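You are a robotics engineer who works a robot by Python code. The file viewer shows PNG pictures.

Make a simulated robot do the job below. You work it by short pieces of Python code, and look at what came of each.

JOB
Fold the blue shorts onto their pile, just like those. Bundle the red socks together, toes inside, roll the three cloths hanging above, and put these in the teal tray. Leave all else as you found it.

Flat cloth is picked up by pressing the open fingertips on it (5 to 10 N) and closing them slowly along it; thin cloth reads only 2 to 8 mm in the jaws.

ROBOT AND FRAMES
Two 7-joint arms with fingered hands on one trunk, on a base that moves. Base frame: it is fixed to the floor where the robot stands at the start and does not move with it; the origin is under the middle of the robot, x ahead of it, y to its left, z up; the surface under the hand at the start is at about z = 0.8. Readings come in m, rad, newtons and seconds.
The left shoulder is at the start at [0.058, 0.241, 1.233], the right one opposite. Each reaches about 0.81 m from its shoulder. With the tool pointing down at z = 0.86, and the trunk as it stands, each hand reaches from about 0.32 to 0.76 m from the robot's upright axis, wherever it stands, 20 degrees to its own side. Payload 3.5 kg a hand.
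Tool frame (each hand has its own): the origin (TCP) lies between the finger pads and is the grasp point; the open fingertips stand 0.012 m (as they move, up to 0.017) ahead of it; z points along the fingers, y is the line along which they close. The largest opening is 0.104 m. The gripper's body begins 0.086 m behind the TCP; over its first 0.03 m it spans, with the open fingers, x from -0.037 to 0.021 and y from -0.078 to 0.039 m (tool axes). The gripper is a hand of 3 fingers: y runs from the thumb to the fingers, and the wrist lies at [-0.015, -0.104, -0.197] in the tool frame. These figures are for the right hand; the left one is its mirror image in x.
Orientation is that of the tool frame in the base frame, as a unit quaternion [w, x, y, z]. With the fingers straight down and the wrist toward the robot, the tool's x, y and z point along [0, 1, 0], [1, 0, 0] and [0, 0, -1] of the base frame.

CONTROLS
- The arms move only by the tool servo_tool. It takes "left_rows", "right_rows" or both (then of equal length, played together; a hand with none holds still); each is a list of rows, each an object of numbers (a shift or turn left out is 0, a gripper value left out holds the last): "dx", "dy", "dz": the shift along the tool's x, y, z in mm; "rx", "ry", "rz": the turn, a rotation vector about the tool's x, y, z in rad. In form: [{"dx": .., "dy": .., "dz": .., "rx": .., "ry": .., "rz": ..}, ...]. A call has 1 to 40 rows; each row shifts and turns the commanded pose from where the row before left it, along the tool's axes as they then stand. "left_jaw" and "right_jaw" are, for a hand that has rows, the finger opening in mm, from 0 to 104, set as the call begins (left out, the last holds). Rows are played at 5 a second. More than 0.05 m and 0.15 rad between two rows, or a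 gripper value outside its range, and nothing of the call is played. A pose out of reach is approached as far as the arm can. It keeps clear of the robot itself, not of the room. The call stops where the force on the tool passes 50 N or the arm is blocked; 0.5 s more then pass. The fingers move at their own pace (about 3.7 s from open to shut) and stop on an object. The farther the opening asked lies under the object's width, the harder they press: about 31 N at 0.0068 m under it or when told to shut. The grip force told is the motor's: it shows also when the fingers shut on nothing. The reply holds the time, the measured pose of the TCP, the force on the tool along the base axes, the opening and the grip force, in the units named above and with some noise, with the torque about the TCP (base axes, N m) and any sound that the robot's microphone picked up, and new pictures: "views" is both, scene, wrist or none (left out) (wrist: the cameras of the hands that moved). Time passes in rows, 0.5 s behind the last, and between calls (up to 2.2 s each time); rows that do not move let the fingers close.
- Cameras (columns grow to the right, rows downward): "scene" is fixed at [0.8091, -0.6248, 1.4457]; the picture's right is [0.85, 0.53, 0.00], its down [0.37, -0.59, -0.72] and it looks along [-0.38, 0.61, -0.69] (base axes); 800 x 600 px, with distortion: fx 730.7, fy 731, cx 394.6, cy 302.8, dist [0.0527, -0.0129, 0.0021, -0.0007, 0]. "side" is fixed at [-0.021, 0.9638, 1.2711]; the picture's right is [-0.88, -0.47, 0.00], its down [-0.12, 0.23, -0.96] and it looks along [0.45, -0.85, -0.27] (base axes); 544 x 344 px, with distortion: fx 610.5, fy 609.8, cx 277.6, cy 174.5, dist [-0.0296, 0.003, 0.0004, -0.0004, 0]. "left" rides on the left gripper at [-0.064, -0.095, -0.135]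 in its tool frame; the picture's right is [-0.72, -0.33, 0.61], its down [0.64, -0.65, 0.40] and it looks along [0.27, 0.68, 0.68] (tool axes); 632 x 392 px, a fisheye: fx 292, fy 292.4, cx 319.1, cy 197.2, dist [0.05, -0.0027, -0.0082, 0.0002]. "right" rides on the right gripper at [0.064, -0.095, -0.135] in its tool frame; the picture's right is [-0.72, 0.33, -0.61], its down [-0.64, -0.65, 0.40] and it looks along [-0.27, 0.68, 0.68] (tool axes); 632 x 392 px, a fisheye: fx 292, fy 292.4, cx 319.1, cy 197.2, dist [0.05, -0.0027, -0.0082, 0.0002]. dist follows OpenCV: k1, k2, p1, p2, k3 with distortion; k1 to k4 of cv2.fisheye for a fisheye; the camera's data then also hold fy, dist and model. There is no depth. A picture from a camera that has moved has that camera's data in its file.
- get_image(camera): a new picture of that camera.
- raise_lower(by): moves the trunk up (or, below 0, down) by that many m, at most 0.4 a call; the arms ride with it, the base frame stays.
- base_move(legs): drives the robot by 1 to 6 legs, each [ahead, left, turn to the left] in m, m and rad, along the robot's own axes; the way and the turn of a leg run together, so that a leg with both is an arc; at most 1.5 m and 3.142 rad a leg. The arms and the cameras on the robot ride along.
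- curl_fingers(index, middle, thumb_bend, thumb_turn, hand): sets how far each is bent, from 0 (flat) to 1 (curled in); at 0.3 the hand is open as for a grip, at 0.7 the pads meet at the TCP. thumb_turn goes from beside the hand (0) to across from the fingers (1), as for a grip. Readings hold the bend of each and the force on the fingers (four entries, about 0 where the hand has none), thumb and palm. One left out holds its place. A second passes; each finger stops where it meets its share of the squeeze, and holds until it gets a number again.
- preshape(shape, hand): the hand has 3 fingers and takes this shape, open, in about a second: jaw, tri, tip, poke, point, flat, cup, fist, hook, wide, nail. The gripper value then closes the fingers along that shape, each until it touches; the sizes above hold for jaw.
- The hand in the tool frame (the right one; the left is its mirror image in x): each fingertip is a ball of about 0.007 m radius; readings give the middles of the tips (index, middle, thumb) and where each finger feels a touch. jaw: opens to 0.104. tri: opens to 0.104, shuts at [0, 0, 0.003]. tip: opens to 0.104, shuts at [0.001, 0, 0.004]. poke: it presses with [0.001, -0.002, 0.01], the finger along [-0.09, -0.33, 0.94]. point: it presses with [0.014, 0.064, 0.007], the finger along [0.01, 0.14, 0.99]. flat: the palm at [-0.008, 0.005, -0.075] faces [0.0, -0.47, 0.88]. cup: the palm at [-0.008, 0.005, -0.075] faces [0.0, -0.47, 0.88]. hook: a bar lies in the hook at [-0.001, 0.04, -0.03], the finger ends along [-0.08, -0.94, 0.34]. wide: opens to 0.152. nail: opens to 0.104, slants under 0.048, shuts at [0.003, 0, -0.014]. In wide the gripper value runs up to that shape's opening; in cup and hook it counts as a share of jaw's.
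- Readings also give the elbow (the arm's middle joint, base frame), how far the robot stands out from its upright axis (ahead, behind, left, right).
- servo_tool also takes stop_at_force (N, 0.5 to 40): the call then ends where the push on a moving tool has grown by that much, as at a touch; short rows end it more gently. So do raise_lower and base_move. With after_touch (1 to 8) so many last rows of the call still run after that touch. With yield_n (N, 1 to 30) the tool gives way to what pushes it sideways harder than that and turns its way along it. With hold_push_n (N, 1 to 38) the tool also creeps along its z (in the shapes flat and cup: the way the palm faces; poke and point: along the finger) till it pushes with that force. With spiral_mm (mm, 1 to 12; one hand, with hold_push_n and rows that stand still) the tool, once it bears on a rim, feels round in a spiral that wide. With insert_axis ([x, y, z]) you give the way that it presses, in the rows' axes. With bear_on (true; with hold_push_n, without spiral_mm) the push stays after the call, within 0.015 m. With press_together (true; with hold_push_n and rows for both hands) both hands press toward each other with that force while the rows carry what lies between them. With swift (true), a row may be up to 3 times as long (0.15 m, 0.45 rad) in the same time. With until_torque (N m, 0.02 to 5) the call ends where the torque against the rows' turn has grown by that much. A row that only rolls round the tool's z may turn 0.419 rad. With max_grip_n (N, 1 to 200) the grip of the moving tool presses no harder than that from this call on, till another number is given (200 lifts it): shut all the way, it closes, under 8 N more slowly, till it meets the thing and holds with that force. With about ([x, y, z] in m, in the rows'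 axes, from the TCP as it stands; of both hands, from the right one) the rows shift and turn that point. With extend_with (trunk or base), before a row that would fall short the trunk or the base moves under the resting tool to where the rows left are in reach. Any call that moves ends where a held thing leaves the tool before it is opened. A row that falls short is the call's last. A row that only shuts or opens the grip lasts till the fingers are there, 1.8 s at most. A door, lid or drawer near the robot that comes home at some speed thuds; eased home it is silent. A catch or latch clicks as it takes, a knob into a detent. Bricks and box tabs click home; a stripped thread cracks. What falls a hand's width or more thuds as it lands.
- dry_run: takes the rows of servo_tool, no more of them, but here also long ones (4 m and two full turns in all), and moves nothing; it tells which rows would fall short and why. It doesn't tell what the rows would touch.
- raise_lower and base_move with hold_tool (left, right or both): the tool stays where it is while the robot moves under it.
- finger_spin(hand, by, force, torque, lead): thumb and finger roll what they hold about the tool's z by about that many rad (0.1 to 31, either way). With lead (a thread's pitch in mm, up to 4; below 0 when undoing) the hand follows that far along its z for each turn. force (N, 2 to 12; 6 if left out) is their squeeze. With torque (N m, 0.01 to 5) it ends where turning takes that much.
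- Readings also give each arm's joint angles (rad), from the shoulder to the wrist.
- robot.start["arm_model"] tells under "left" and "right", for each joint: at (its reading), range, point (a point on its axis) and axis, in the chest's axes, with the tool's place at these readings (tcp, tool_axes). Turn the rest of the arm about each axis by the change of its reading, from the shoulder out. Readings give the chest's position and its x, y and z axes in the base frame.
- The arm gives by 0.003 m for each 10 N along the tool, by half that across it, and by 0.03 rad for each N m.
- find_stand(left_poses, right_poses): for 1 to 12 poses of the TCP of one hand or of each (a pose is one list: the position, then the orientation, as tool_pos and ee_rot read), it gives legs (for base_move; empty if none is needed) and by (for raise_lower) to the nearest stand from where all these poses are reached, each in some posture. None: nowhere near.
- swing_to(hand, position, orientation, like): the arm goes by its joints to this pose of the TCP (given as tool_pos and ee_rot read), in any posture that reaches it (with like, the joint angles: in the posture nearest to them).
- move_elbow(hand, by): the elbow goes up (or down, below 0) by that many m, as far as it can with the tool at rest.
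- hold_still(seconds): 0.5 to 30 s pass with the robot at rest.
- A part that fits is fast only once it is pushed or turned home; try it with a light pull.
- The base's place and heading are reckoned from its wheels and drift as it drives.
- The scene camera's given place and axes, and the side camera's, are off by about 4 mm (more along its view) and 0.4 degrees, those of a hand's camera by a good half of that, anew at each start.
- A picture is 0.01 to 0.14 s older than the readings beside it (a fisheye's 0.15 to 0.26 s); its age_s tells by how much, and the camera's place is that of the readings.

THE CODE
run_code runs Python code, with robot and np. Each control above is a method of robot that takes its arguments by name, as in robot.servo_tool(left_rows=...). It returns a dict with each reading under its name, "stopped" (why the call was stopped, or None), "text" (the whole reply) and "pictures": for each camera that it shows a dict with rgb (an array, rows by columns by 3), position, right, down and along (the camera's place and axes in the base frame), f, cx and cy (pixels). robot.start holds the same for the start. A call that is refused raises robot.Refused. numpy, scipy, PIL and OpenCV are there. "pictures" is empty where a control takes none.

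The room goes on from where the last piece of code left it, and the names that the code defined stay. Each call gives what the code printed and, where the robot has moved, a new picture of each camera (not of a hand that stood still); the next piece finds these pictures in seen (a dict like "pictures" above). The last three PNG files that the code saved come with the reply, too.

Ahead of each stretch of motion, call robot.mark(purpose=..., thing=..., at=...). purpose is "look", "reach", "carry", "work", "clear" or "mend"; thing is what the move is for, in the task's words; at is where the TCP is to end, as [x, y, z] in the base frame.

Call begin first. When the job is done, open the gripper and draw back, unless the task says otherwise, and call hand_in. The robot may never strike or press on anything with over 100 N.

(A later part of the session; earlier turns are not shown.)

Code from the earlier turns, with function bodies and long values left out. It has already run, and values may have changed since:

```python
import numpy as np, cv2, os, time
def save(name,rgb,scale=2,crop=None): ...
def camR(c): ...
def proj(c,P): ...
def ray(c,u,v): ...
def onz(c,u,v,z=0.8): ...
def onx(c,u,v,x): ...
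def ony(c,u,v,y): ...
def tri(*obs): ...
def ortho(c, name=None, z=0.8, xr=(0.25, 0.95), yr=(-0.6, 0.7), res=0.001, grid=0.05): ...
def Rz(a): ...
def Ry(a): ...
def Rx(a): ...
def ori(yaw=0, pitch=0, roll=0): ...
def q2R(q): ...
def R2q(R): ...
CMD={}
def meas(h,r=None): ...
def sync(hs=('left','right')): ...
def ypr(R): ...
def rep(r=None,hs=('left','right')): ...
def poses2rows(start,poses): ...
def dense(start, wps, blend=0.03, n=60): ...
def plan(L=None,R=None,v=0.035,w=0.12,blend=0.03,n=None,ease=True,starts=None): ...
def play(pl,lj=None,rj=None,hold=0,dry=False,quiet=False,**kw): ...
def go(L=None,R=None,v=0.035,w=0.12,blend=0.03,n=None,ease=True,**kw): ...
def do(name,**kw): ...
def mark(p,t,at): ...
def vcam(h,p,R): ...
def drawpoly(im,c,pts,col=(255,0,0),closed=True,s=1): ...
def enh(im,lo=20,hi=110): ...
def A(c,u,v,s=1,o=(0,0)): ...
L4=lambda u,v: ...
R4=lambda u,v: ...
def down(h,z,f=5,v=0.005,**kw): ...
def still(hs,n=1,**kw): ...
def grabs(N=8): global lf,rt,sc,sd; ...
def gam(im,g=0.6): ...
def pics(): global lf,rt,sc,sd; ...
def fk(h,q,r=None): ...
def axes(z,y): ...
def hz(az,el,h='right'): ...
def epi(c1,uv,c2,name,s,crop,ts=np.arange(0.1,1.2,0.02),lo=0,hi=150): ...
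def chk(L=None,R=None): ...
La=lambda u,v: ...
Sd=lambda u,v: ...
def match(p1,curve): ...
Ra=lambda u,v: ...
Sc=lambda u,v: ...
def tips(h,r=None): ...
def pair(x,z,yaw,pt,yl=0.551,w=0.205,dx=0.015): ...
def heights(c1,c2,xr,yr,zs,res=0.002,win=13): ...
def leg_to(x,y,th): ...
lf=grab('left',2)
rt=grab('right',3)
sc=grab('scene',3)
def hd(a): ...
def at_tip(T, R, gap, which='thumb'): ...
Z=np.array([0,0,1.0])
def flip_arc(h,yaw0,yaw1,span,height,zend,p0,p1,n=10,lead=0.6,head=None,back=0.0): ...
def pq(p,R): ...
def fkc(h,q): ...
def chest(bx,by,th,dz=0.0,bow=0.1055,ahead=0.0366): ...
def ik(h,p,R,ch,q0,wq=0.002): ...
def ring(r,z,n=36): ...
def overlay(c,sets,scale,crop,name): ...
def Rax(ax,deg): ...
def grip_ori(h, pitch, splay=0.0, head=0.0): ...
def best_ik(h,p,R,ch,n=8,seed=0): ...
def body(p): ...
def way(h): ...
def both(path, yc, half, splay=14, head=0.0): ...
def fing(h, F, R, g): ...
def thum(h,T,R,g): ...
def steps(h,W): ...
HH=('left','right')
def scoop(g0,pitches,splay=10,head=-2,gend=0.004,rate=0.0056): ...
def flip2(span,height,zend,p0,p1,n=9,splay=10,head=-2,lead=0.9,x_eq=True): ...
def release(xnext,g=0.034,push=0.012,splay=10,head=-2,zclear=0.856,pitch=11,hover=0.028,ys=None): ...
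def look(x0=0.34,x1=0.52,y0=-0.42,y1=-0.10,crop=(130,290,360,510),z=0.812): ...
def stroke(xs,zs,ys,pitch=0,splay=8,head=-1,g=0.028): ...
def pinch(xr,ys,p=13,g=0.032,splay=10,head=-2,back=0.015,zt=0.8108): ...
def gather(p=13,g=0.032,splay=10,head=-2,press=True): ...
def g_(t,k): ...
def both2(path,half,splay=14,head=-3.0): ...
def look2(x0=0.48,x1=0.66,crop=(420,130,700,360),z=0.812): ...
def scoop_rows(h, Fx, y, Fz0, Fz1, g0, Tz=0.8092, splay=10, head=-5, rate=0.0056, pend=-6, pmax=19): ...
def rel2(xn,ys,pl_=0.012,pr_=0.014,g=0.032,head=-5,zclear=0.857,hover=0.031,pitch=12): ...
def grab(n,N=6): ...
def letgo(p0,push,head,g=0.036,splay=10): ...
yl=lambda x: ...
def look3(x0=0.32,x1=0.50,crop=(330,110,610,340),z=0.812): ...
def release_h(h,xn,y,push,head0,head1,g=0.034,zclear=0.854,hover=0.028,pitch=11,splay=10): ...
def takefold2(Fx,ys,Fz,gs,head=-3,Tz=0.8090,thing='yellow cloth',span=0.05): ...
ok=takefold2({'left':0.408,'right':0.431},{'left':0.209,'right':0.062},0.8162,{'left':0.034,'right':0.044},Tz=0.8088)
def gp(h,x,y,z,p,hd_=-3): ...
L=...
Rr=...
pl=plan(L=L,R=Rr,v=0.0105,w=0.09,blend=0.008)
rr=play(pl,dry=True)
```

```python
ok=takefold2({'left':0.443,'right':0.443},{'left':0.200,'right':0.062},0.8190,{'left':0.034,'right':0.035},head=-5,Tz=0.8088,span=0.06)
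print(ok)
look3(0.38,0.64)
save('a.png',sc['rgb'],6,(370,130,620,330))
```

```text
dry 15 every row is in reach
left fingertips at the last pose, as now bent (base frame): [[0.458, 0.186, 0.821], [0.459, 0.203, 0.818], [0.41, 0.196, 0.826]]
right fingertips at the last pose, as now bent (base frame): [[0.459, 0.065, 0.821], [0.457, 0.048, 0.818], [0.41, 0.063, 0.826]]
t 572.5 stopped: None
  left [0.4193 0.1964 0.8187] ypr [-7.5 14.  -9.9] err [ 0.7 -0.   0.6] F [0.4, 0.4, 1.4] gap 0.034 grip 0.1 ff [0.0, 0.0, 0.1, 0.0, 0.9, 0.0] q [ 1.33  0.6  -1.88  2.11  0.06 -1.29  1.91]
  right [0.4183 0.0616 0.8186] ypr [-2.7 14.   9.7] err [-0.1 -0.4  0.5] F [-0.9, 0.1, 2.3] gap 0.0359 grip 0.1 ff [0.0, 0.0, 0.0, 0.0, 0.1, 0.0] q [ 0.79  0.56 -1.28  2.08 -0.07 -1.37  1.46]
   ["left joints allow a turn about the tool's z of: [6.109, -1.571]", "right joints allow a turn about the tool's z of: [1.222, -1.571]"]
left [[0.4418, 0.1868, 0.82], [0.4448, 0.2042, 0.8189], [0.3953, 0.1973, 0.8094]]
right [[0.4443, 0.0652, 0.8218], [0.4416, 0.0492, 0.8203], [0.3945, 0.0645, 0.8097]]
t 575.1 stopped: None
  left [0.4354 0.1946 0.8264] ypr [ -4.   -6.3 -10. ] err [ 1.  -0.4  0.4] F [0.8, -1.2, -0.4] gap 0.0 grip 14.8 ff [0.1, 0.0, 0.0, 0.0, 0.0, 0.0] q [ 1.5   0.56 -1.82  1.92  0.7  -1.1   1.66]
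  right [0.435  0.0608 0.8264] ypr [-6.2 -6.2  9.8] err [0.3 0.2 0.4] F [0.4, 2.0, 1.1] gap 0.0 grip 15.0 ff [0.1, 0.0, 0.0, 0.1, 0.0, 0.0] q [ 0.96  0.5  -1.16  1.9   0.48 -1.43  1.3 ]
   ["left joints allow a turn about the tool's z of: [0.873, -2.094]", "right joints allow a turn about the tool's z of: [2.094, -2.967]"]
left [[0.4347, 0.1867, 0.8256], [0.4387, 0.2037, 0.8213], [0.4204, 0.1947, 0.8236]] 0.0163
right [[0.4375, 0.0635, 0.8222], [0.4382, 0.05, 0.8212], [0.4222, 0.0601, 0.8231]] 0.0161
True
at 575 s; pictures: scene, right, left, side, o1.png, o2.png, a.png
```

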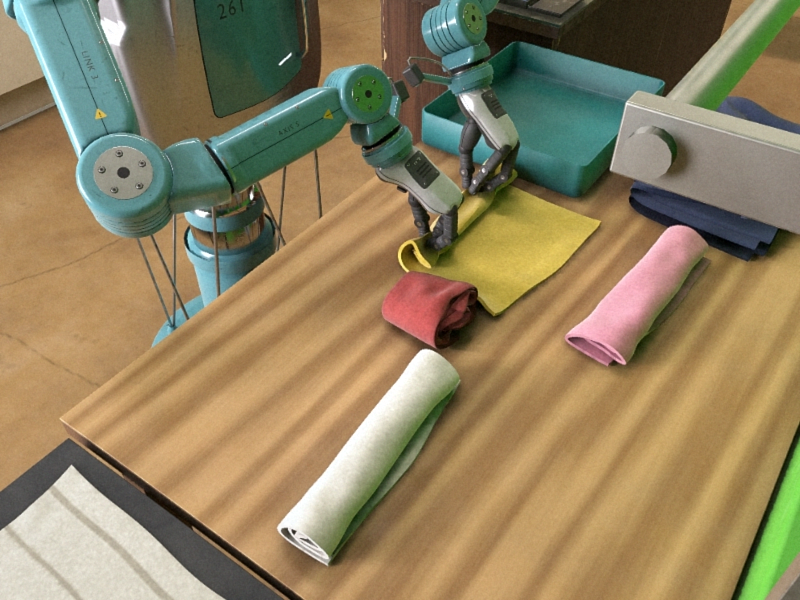

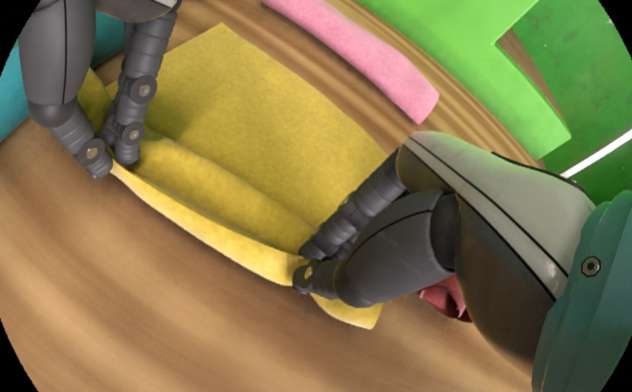

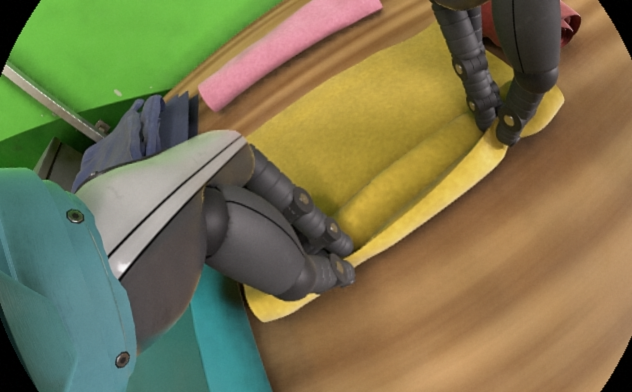

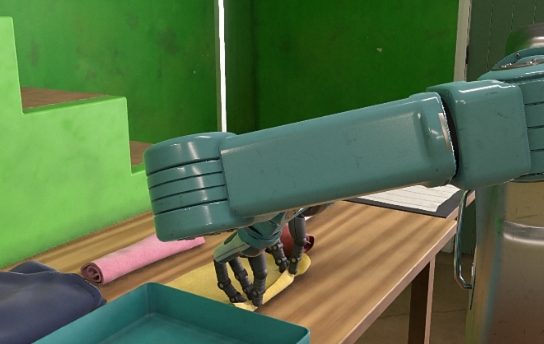

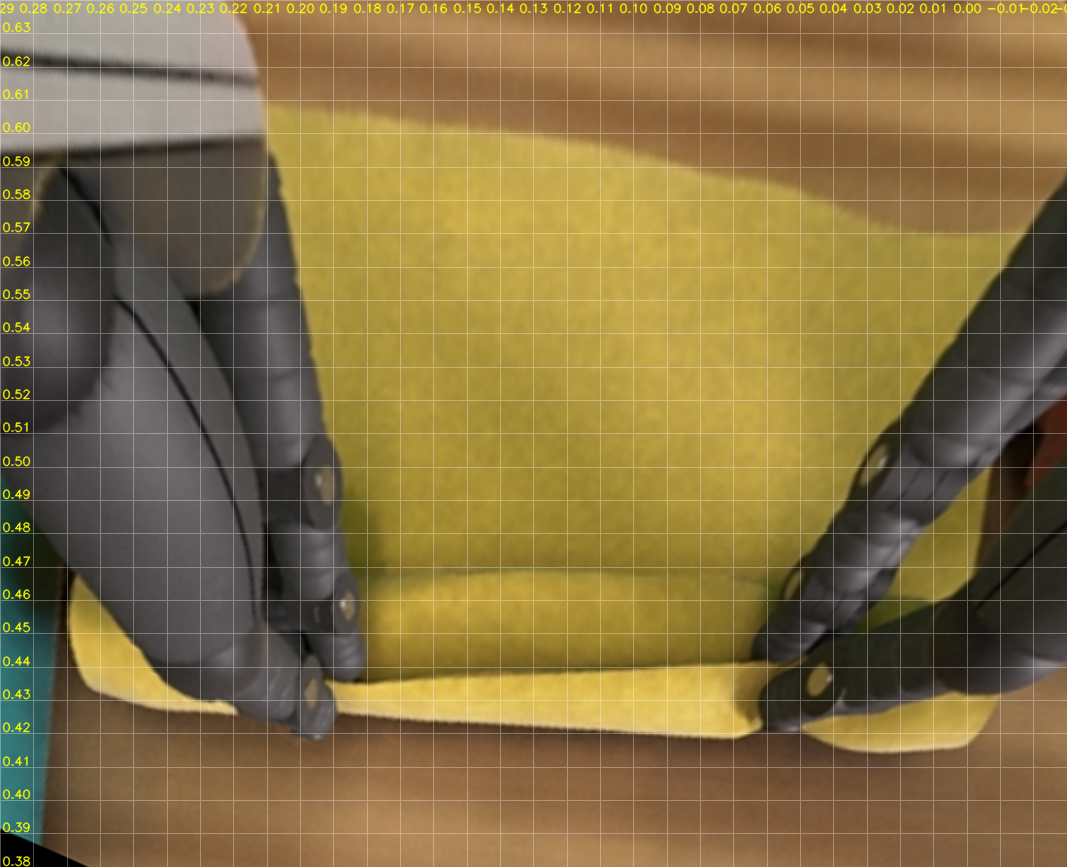

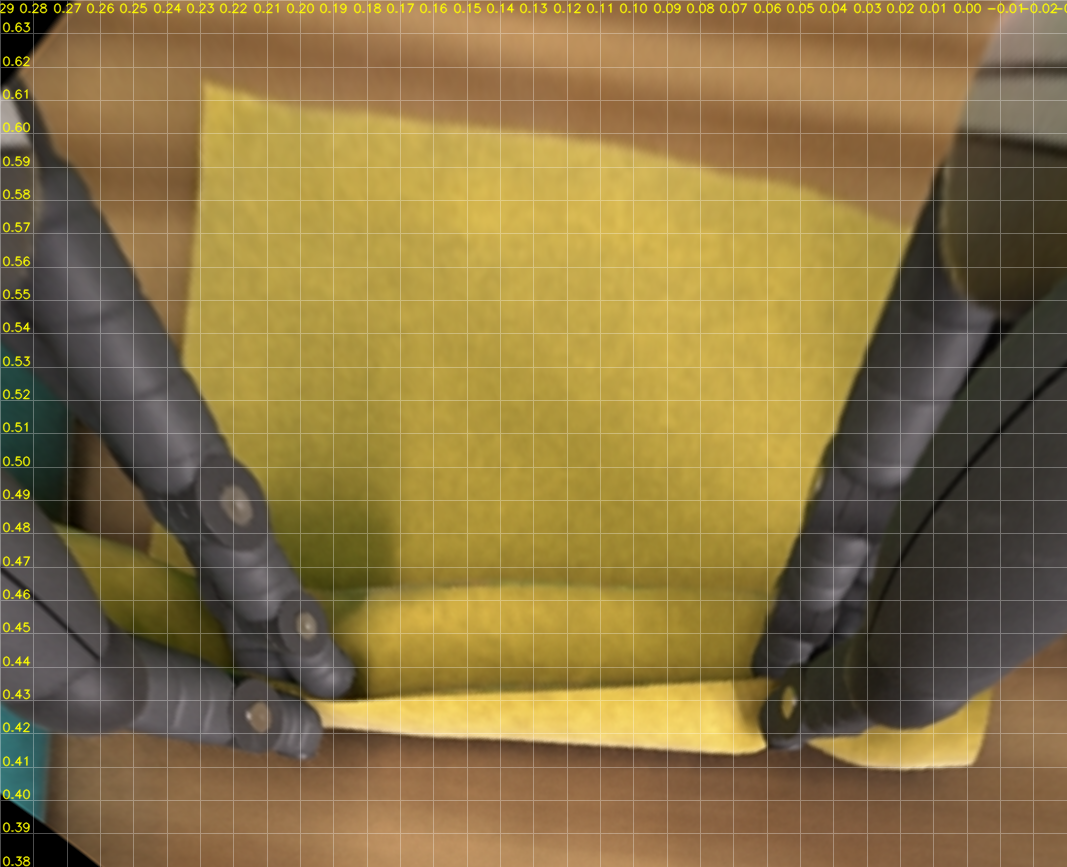

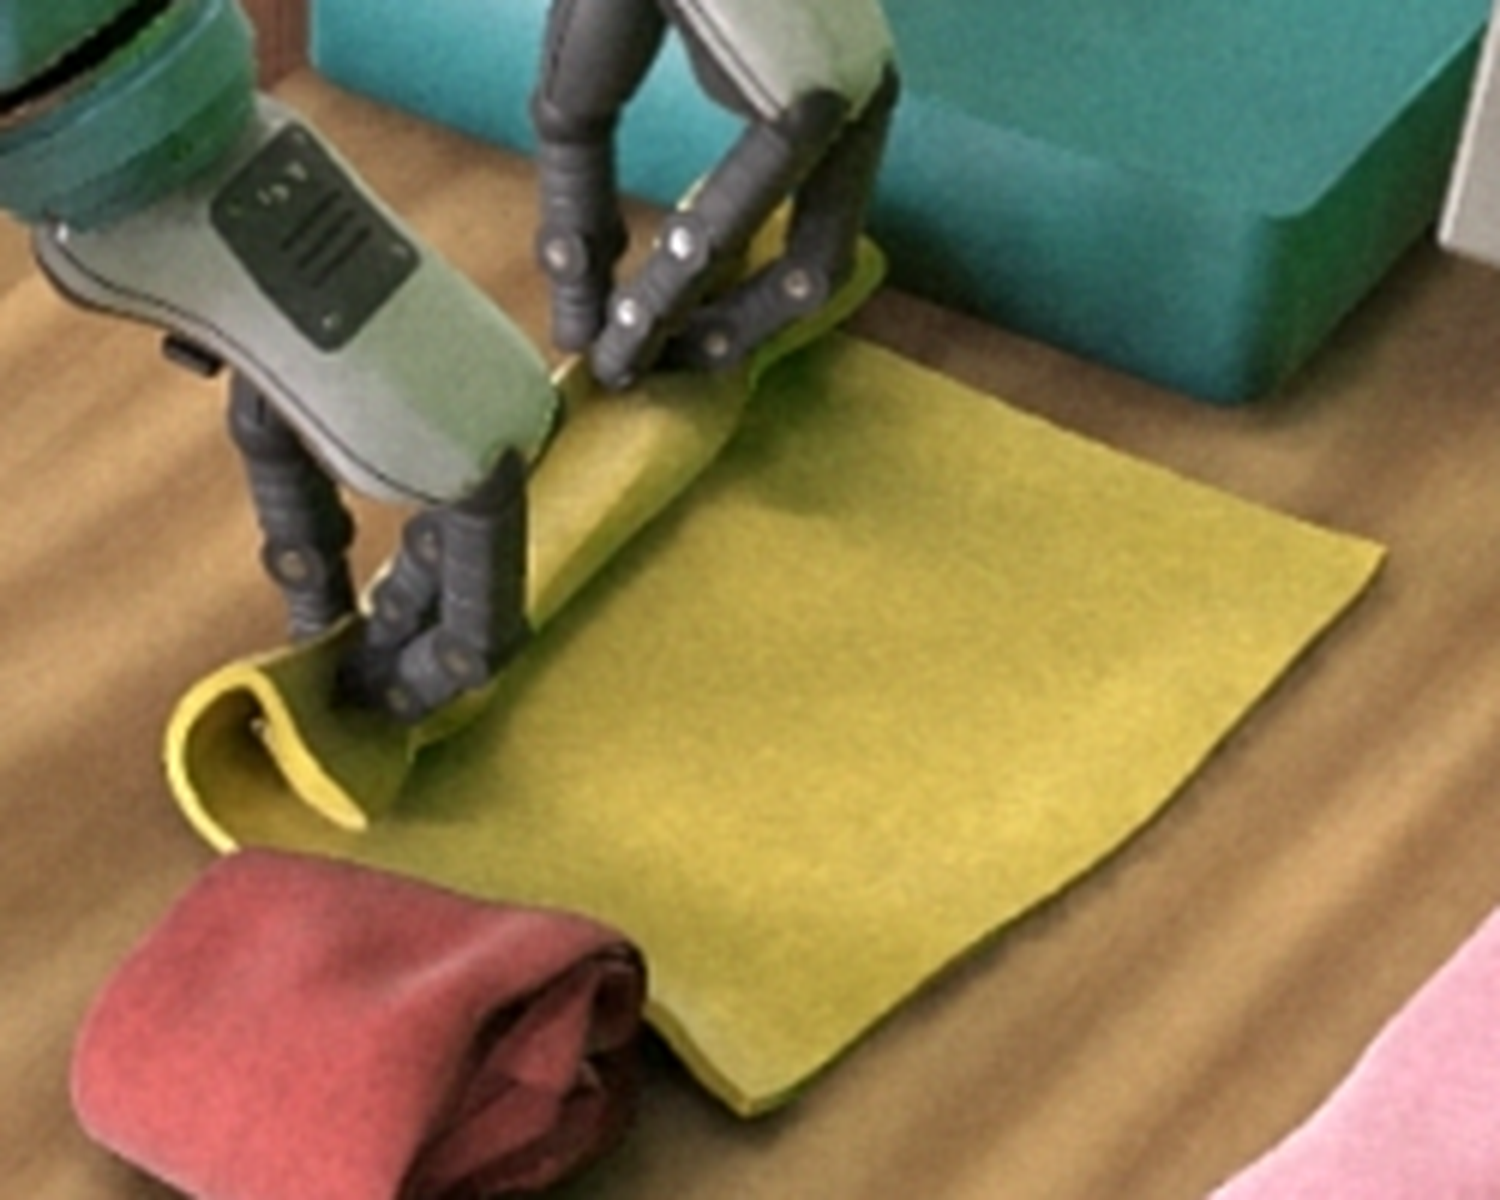

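```python
import inspect
pics()
save('a.png',sc['rgb'],1.5)
save('b.png',lf['rgb'],1.5)
save('c.png',rt['rgb'],1.5)
for h in HH: print(h,tips(h).round(4).tolist())
```

```text
left [[0.4347, 0.1867, 0.8256], [0.4387, 0.2037, 0.8213], [0.4204, 0.1947, 0.8236]]
right [[0.4375, 0.0635, 0.8222], [0.4382, 0.05, 0.8212], [0.4222, 0.0601, 0.8231]]
at 576 s; pictures: a.png, b.png, c.png
```

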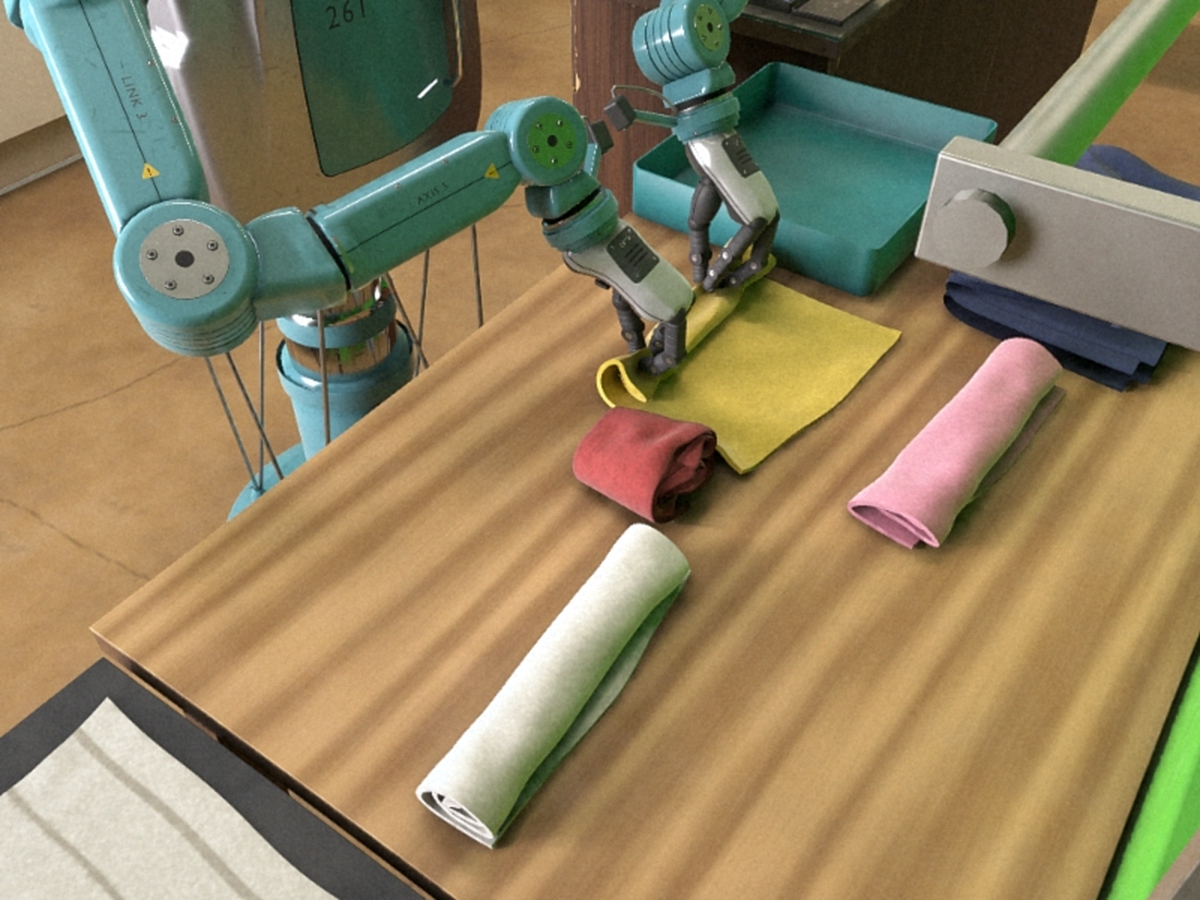

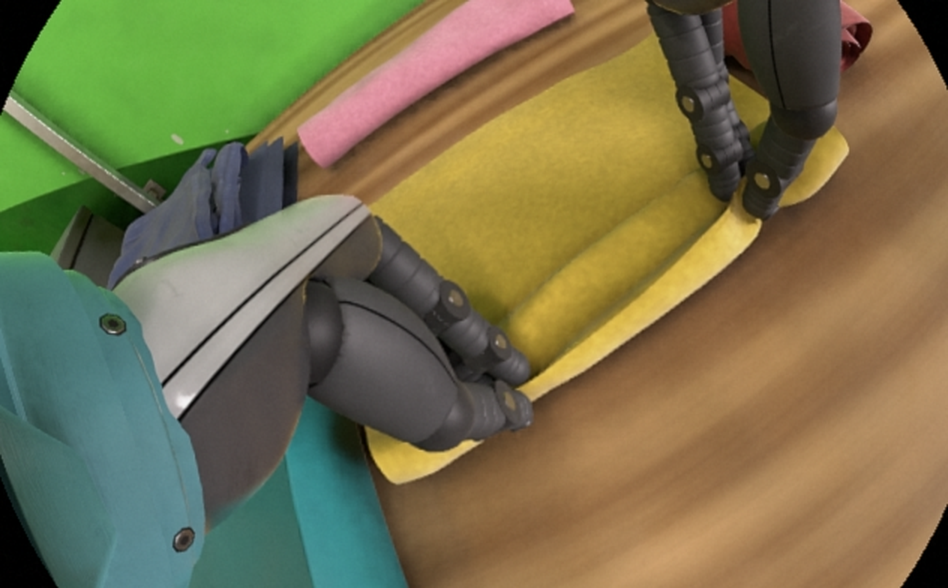

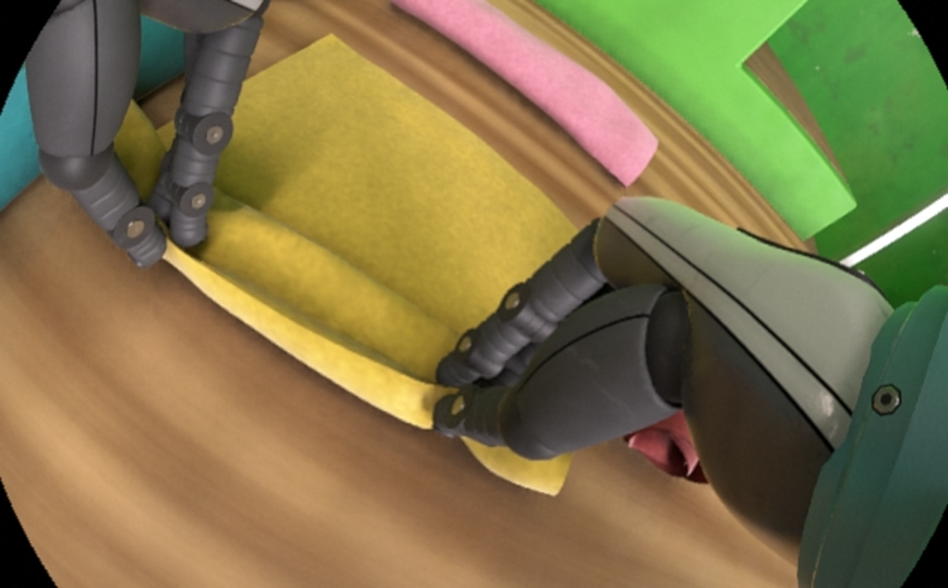

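```python
look2(0.38,0.64,crop=(370,130,650,360))
W=flip2({'left':0.066,'right':0.057},0.02,0.828,-6,-40,n=9,head=-8)
print(steps('left',W['left'])); rr=play(W,dry=True)
print(W['left'][-1][0],W['right'][-1][0])
```

```text
[(np.float64(7.0), np.float64(0.068)), (np.float64(8.3), np.float64(0.07)), (np.float64(9.8), np.float64(0.083)), (np.float64(11.0), np.float64(0.09)), (np.float64(11.5), np.float64(0.091)), (np.float64(11.0), np.float64(0.084)), (np.float64(9.7), np.float64(0.071)), (np.float64(8.0), np.float64(0.051)), (np.float64(6.7), np.float64(0.004))]
dry 9 every row is in reach
left fingertips at the last pose, as now bent (base frame): [[0.498, 0.177, 0.827], [0.5, 0.196, 0.822], [0.486, 0.187, 0.835]]
right fingertips at the last pose, as now bent (base frame): [[0.492, 0.064, 0.827], [0.49, 0.042, 0.821], [0.48, 0.056, 0.832]]
[0.5008 0.1854 0.828 ] [0.4914 0.0529 0.828 ]
at 576 s; pictures: scene, side, a.png, o1.png, o2.png
```

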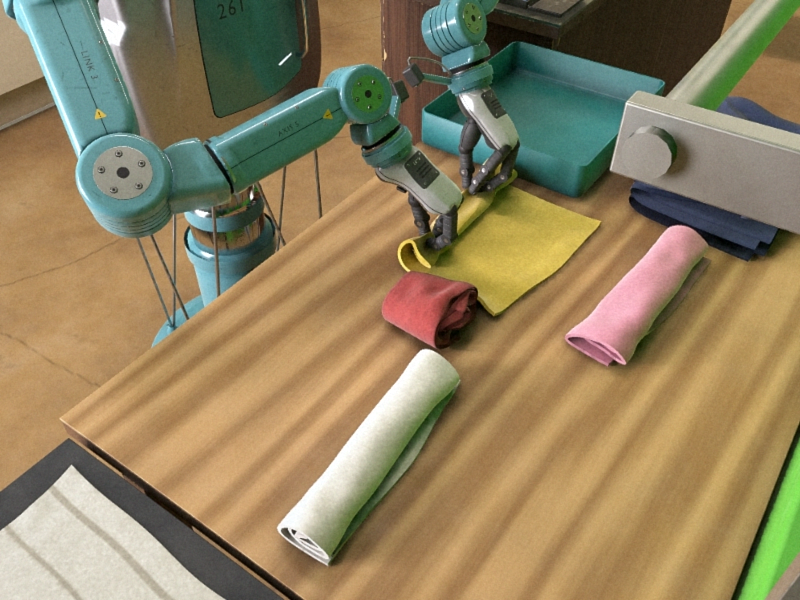

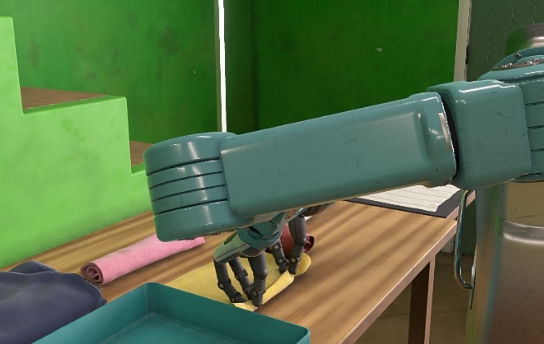

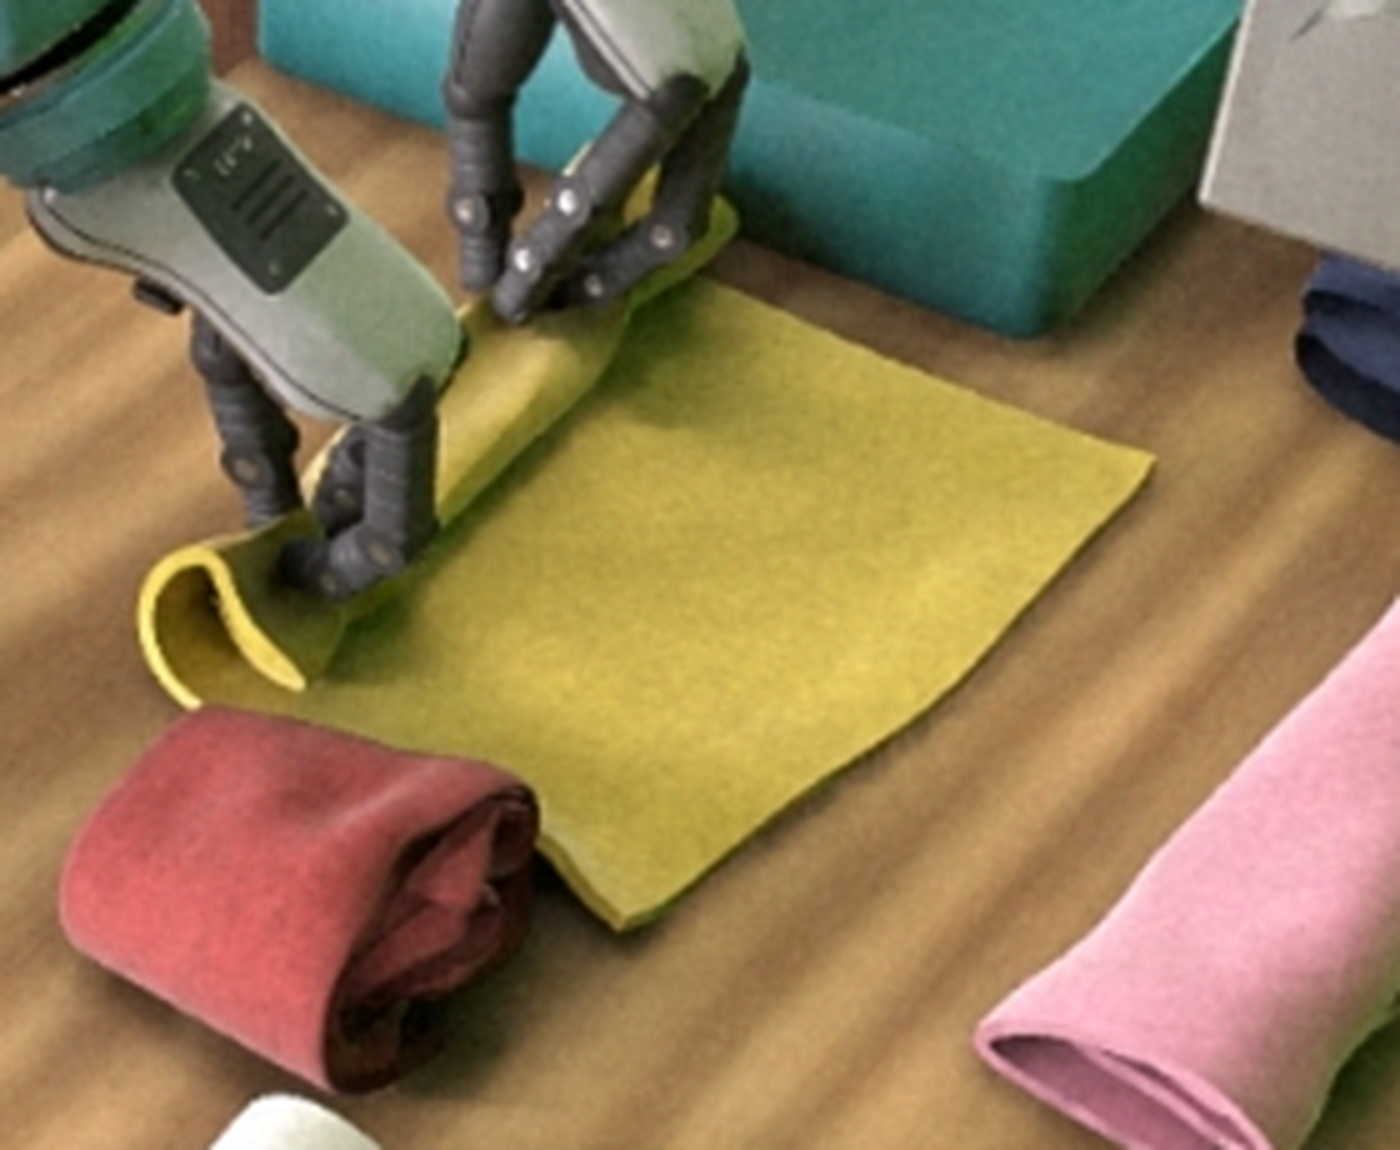

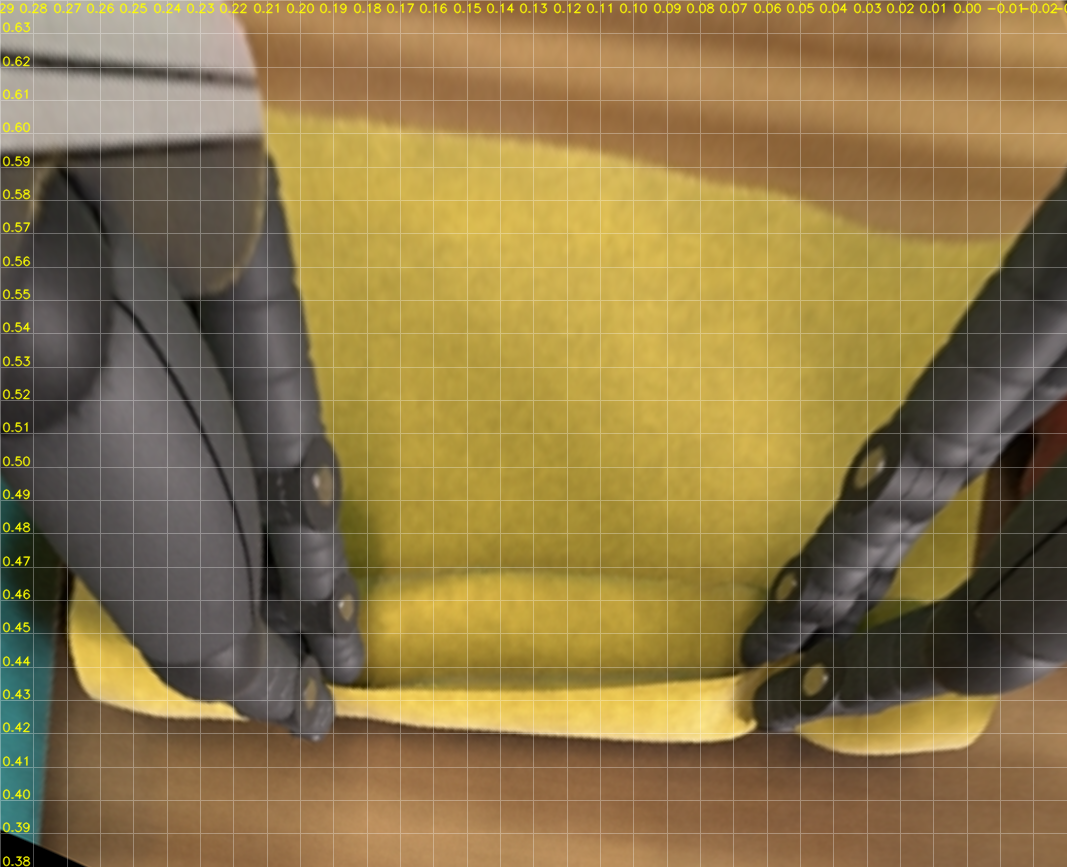

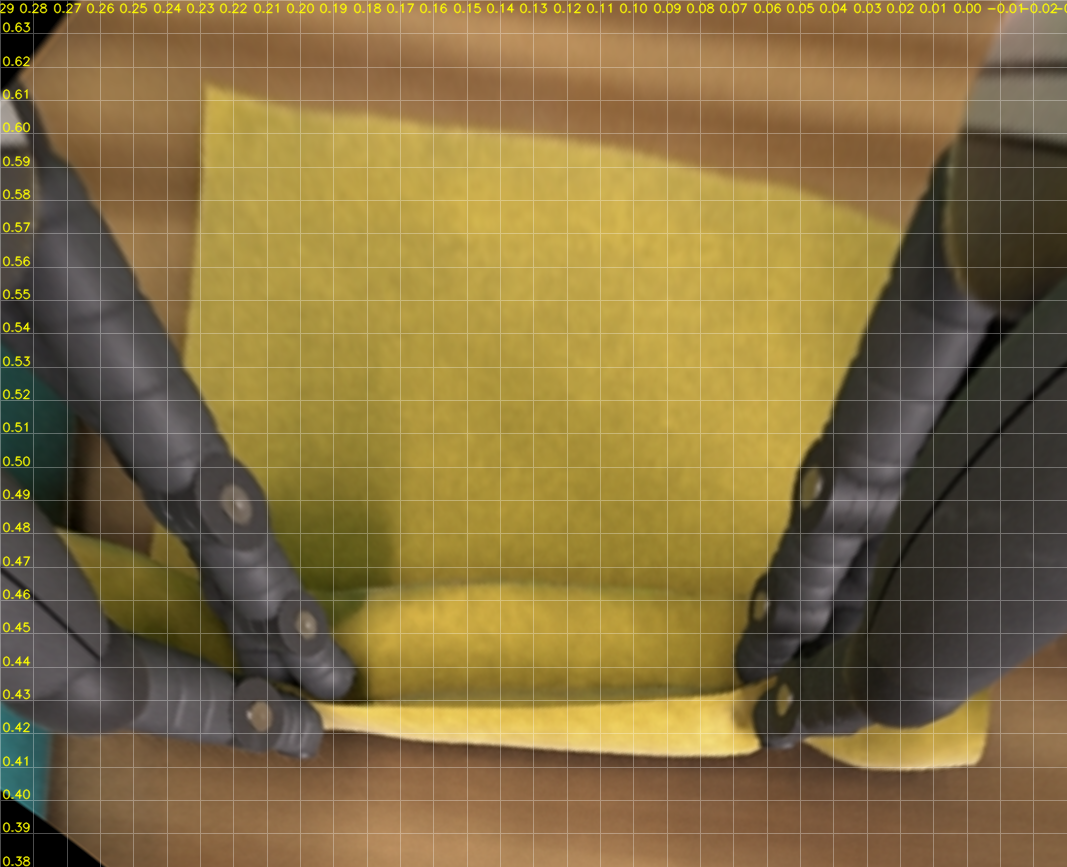

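```python
mark('work','yellow cloth',(W['left'][-1][0]+W['right'][-1][0])/2)
play(W)
for h in HH: print(h,tips(h).round(4).tolist())
look2(0.40,0.66,crop=(370,130,650,360))
```

```text
t 577.8 stopped: None
  left [0.4999 0.1859 0.8277] ypr [ -1.3 -40.3  -7.7] err [-0.9  0.5 -0.3] F [0.8, 0.2, 0.6] gap 0.0 grip 15.0 ff [0.0, 0.0, 0.1, 0.0, 0.0, 0.0] q [ 1.5   0.15 -1.66  0.82  1.63 -1.3   0.68]
  right [0.4917 0.0526 0.828 ] ypr [-14.5 -40.2   7.7] err [ 0.3 -0.3  0. ] F [0.9, -0.5, 1.0] gap 0.0 grip 14.3 ff [0.1, 0.1, 0.0, 0.0, 0.1, 0.0] q [ 1.22  0.17 -1.    0.96  1.03 -1.57  0.82]
   ["left joints allow a turn about the tool's z of: [0.698, -0.524]", "right joints allow a turn about the tool's z of: [0.524, -1.047]"]
left [[0.4971, 0.1783, 0.8267], [0.4992, 0.1957, 0.8218], [0.4858, 0.1866, 0.8336]]
right [[0.4905, 0.0636, 0.8277], [0.4898, 0.0436, 0.8223], [0.4786, 0.0541, 0.8325]]
at 578 s; pictures: scene, right, left, side, a.png, o1.png, o2.png
```

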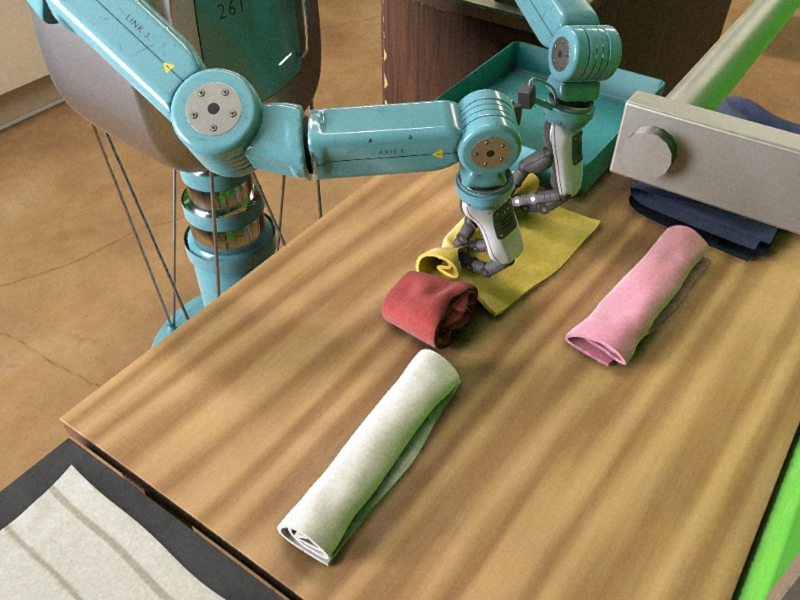

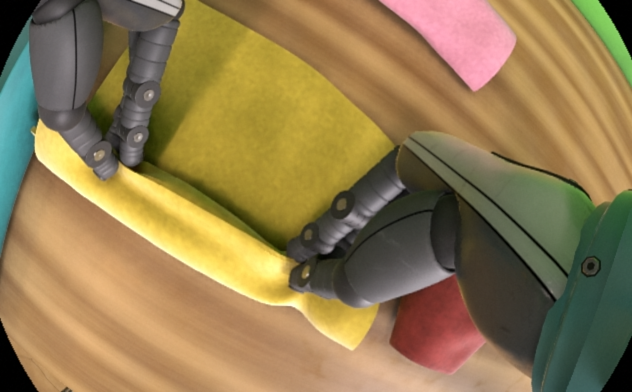

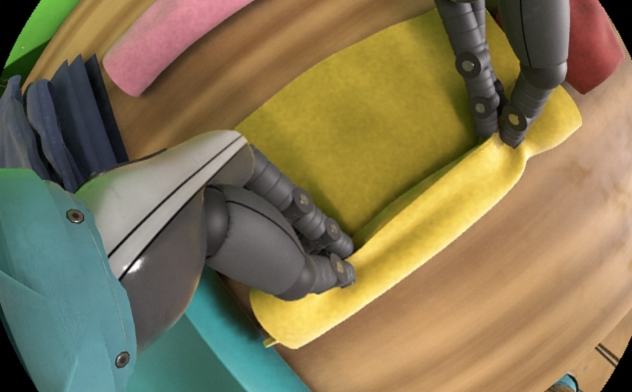

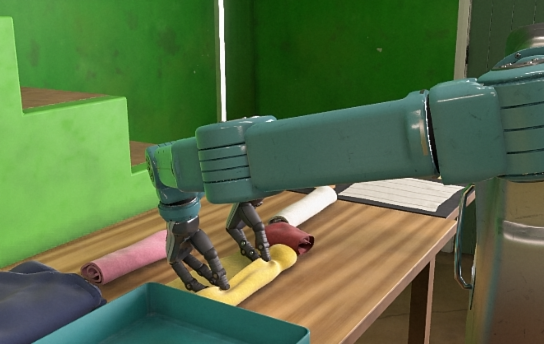

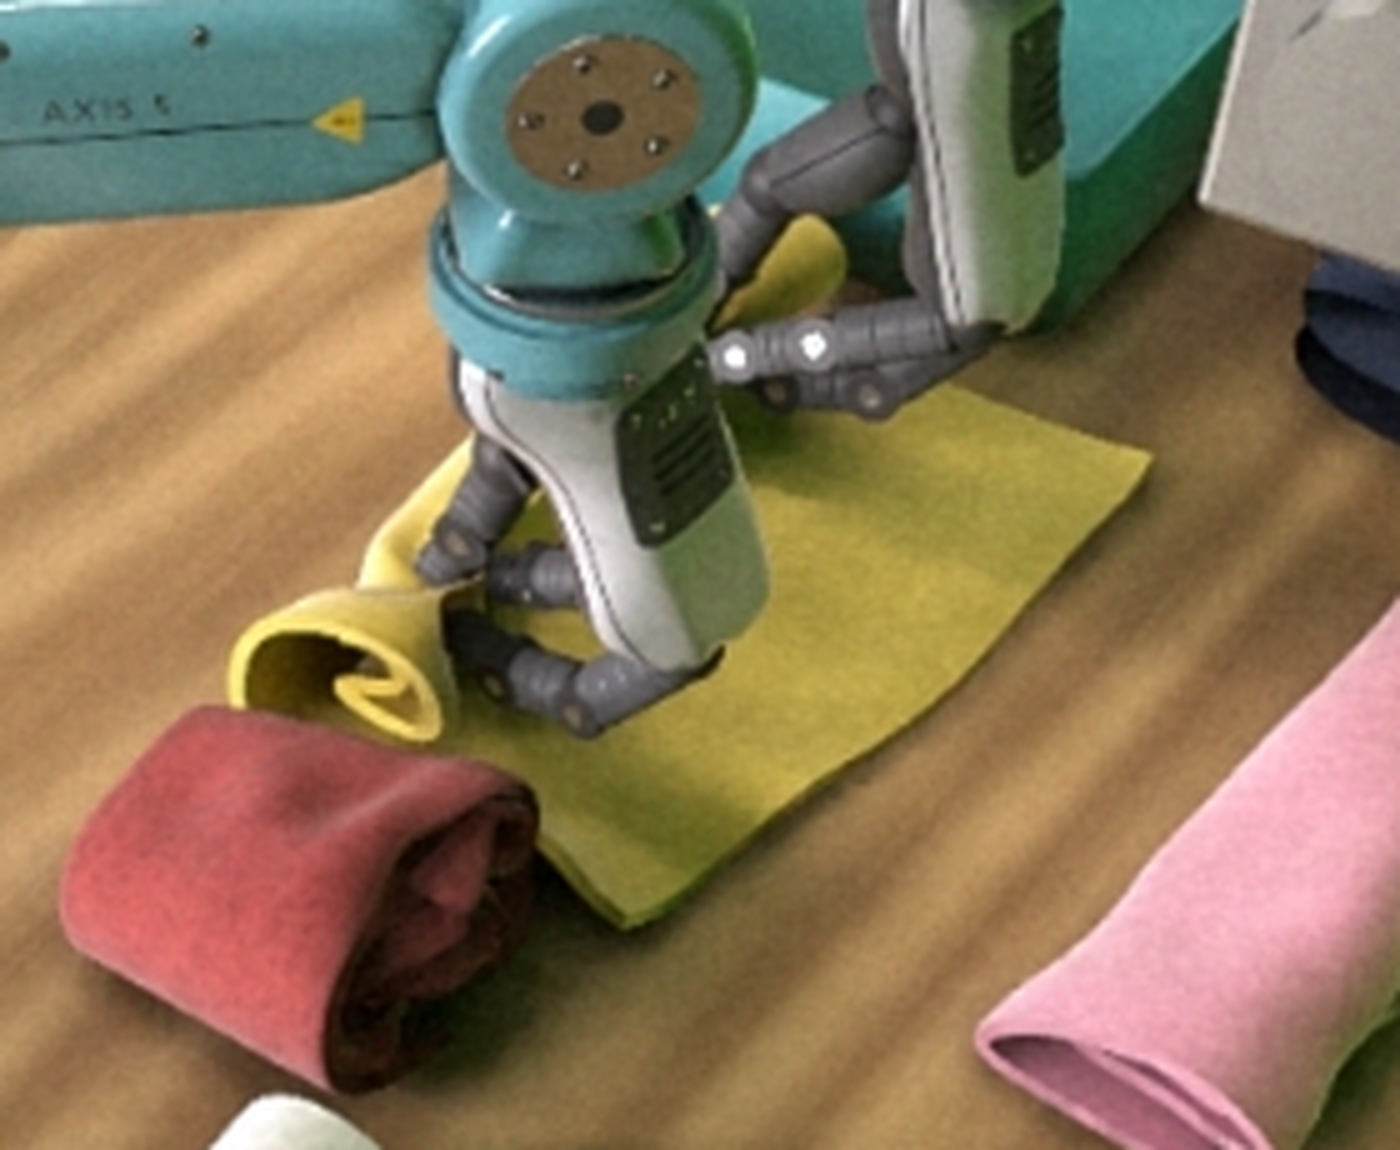

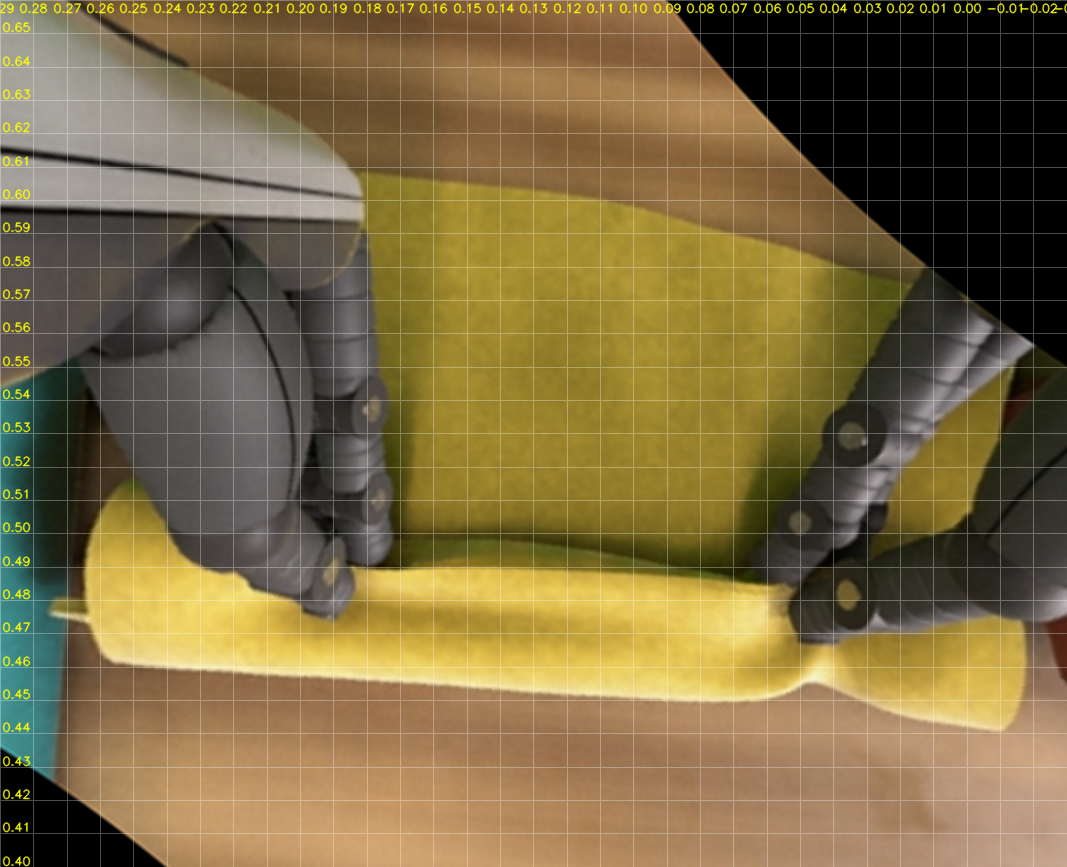

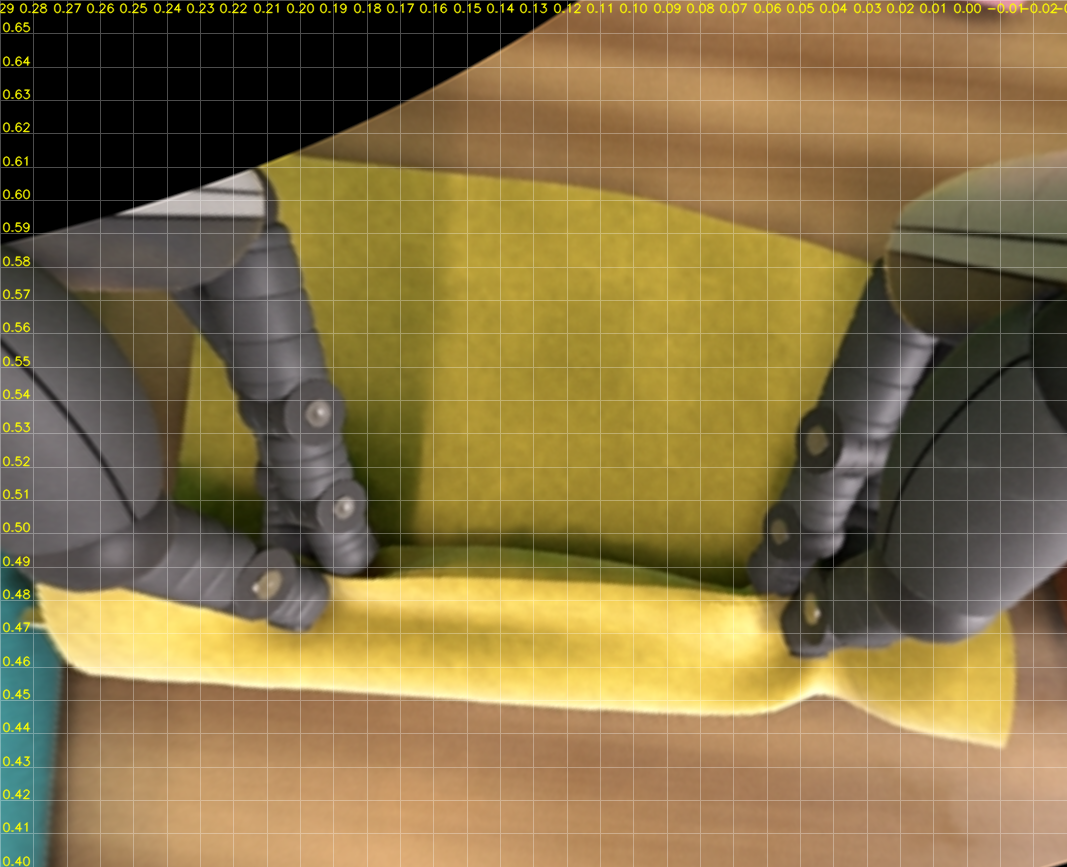

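```python
mark('reach','yellow cloth',[0.465,0.12,0.845])
rel2({'left':0.447,'right':0.438},{'left':0.188,'right':0.055},0.012,0.014,g=0.036,head=-7,zclear=0.86,hover=0.033,pitch=12)
for h in HH: print(h,tips(h).round(4).tolist())
look2(0.40,0.66,crop=(370,130,650,360))
```

```text
dry 13 every row is in reach
left fingertips at the last pose, as now bent (base frame): [[0.471, 0.177, 0.849], [0.477, 0.195, 0.846], [0.458, 0.186, 0.844]]
right fingertips at the last pose, as now bent (base frame): [[0.462, 0.062, 0.849], [0.465, 0.042, 0.846], [0.451, 0.053, 0.844]]
t 580.8 stopped: None
  left [0.4719 0.1851 0.8513] ypr [-9.2 12.1 -9.7] err [ 0.2 -0.4  0.5] F [0.1, 0.4, 0.5] gap 0.037 grip 0.0 ff [0.0, 0.1, 0.0, 0.0, 0.1, 0.0] q [ 1.49  0.57 -1.86  1.97  0.29 -1.13  1.81]
  right [0.4623 0.0513 0.8502] ypr [-4.9 12.   9.7] err [-0.3 -0.2 -0.6] F [-0.5, 0.1, 0.4] gap 0.037 grip 0.1 ff [0.1, 0.0, 0.0, 0.0, 0.0, 0.0] q [ 0.92  0.54 -1.22  2.    0.12 -1.38  1.4 ]
   ["left joints allow a turn about the tool's z of: [6.283, -1.92]", "right joints allow a turn about the tool's z of: [0.873, -1.222]"]
left [[0.4962, 0.1756, 0.8528], [0.4998, 0.1921, 0.8509], [0.4477, 0.1882, 0.8434]]
right [[0.4882, 0.0544, 0.8535], [0.4863, 0.038, 0.8494], [0.4375, 0.0543, 0.8418]]
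at 581 s; pictures: scene, right, left, side, a.png, o1.png, o2.png
```

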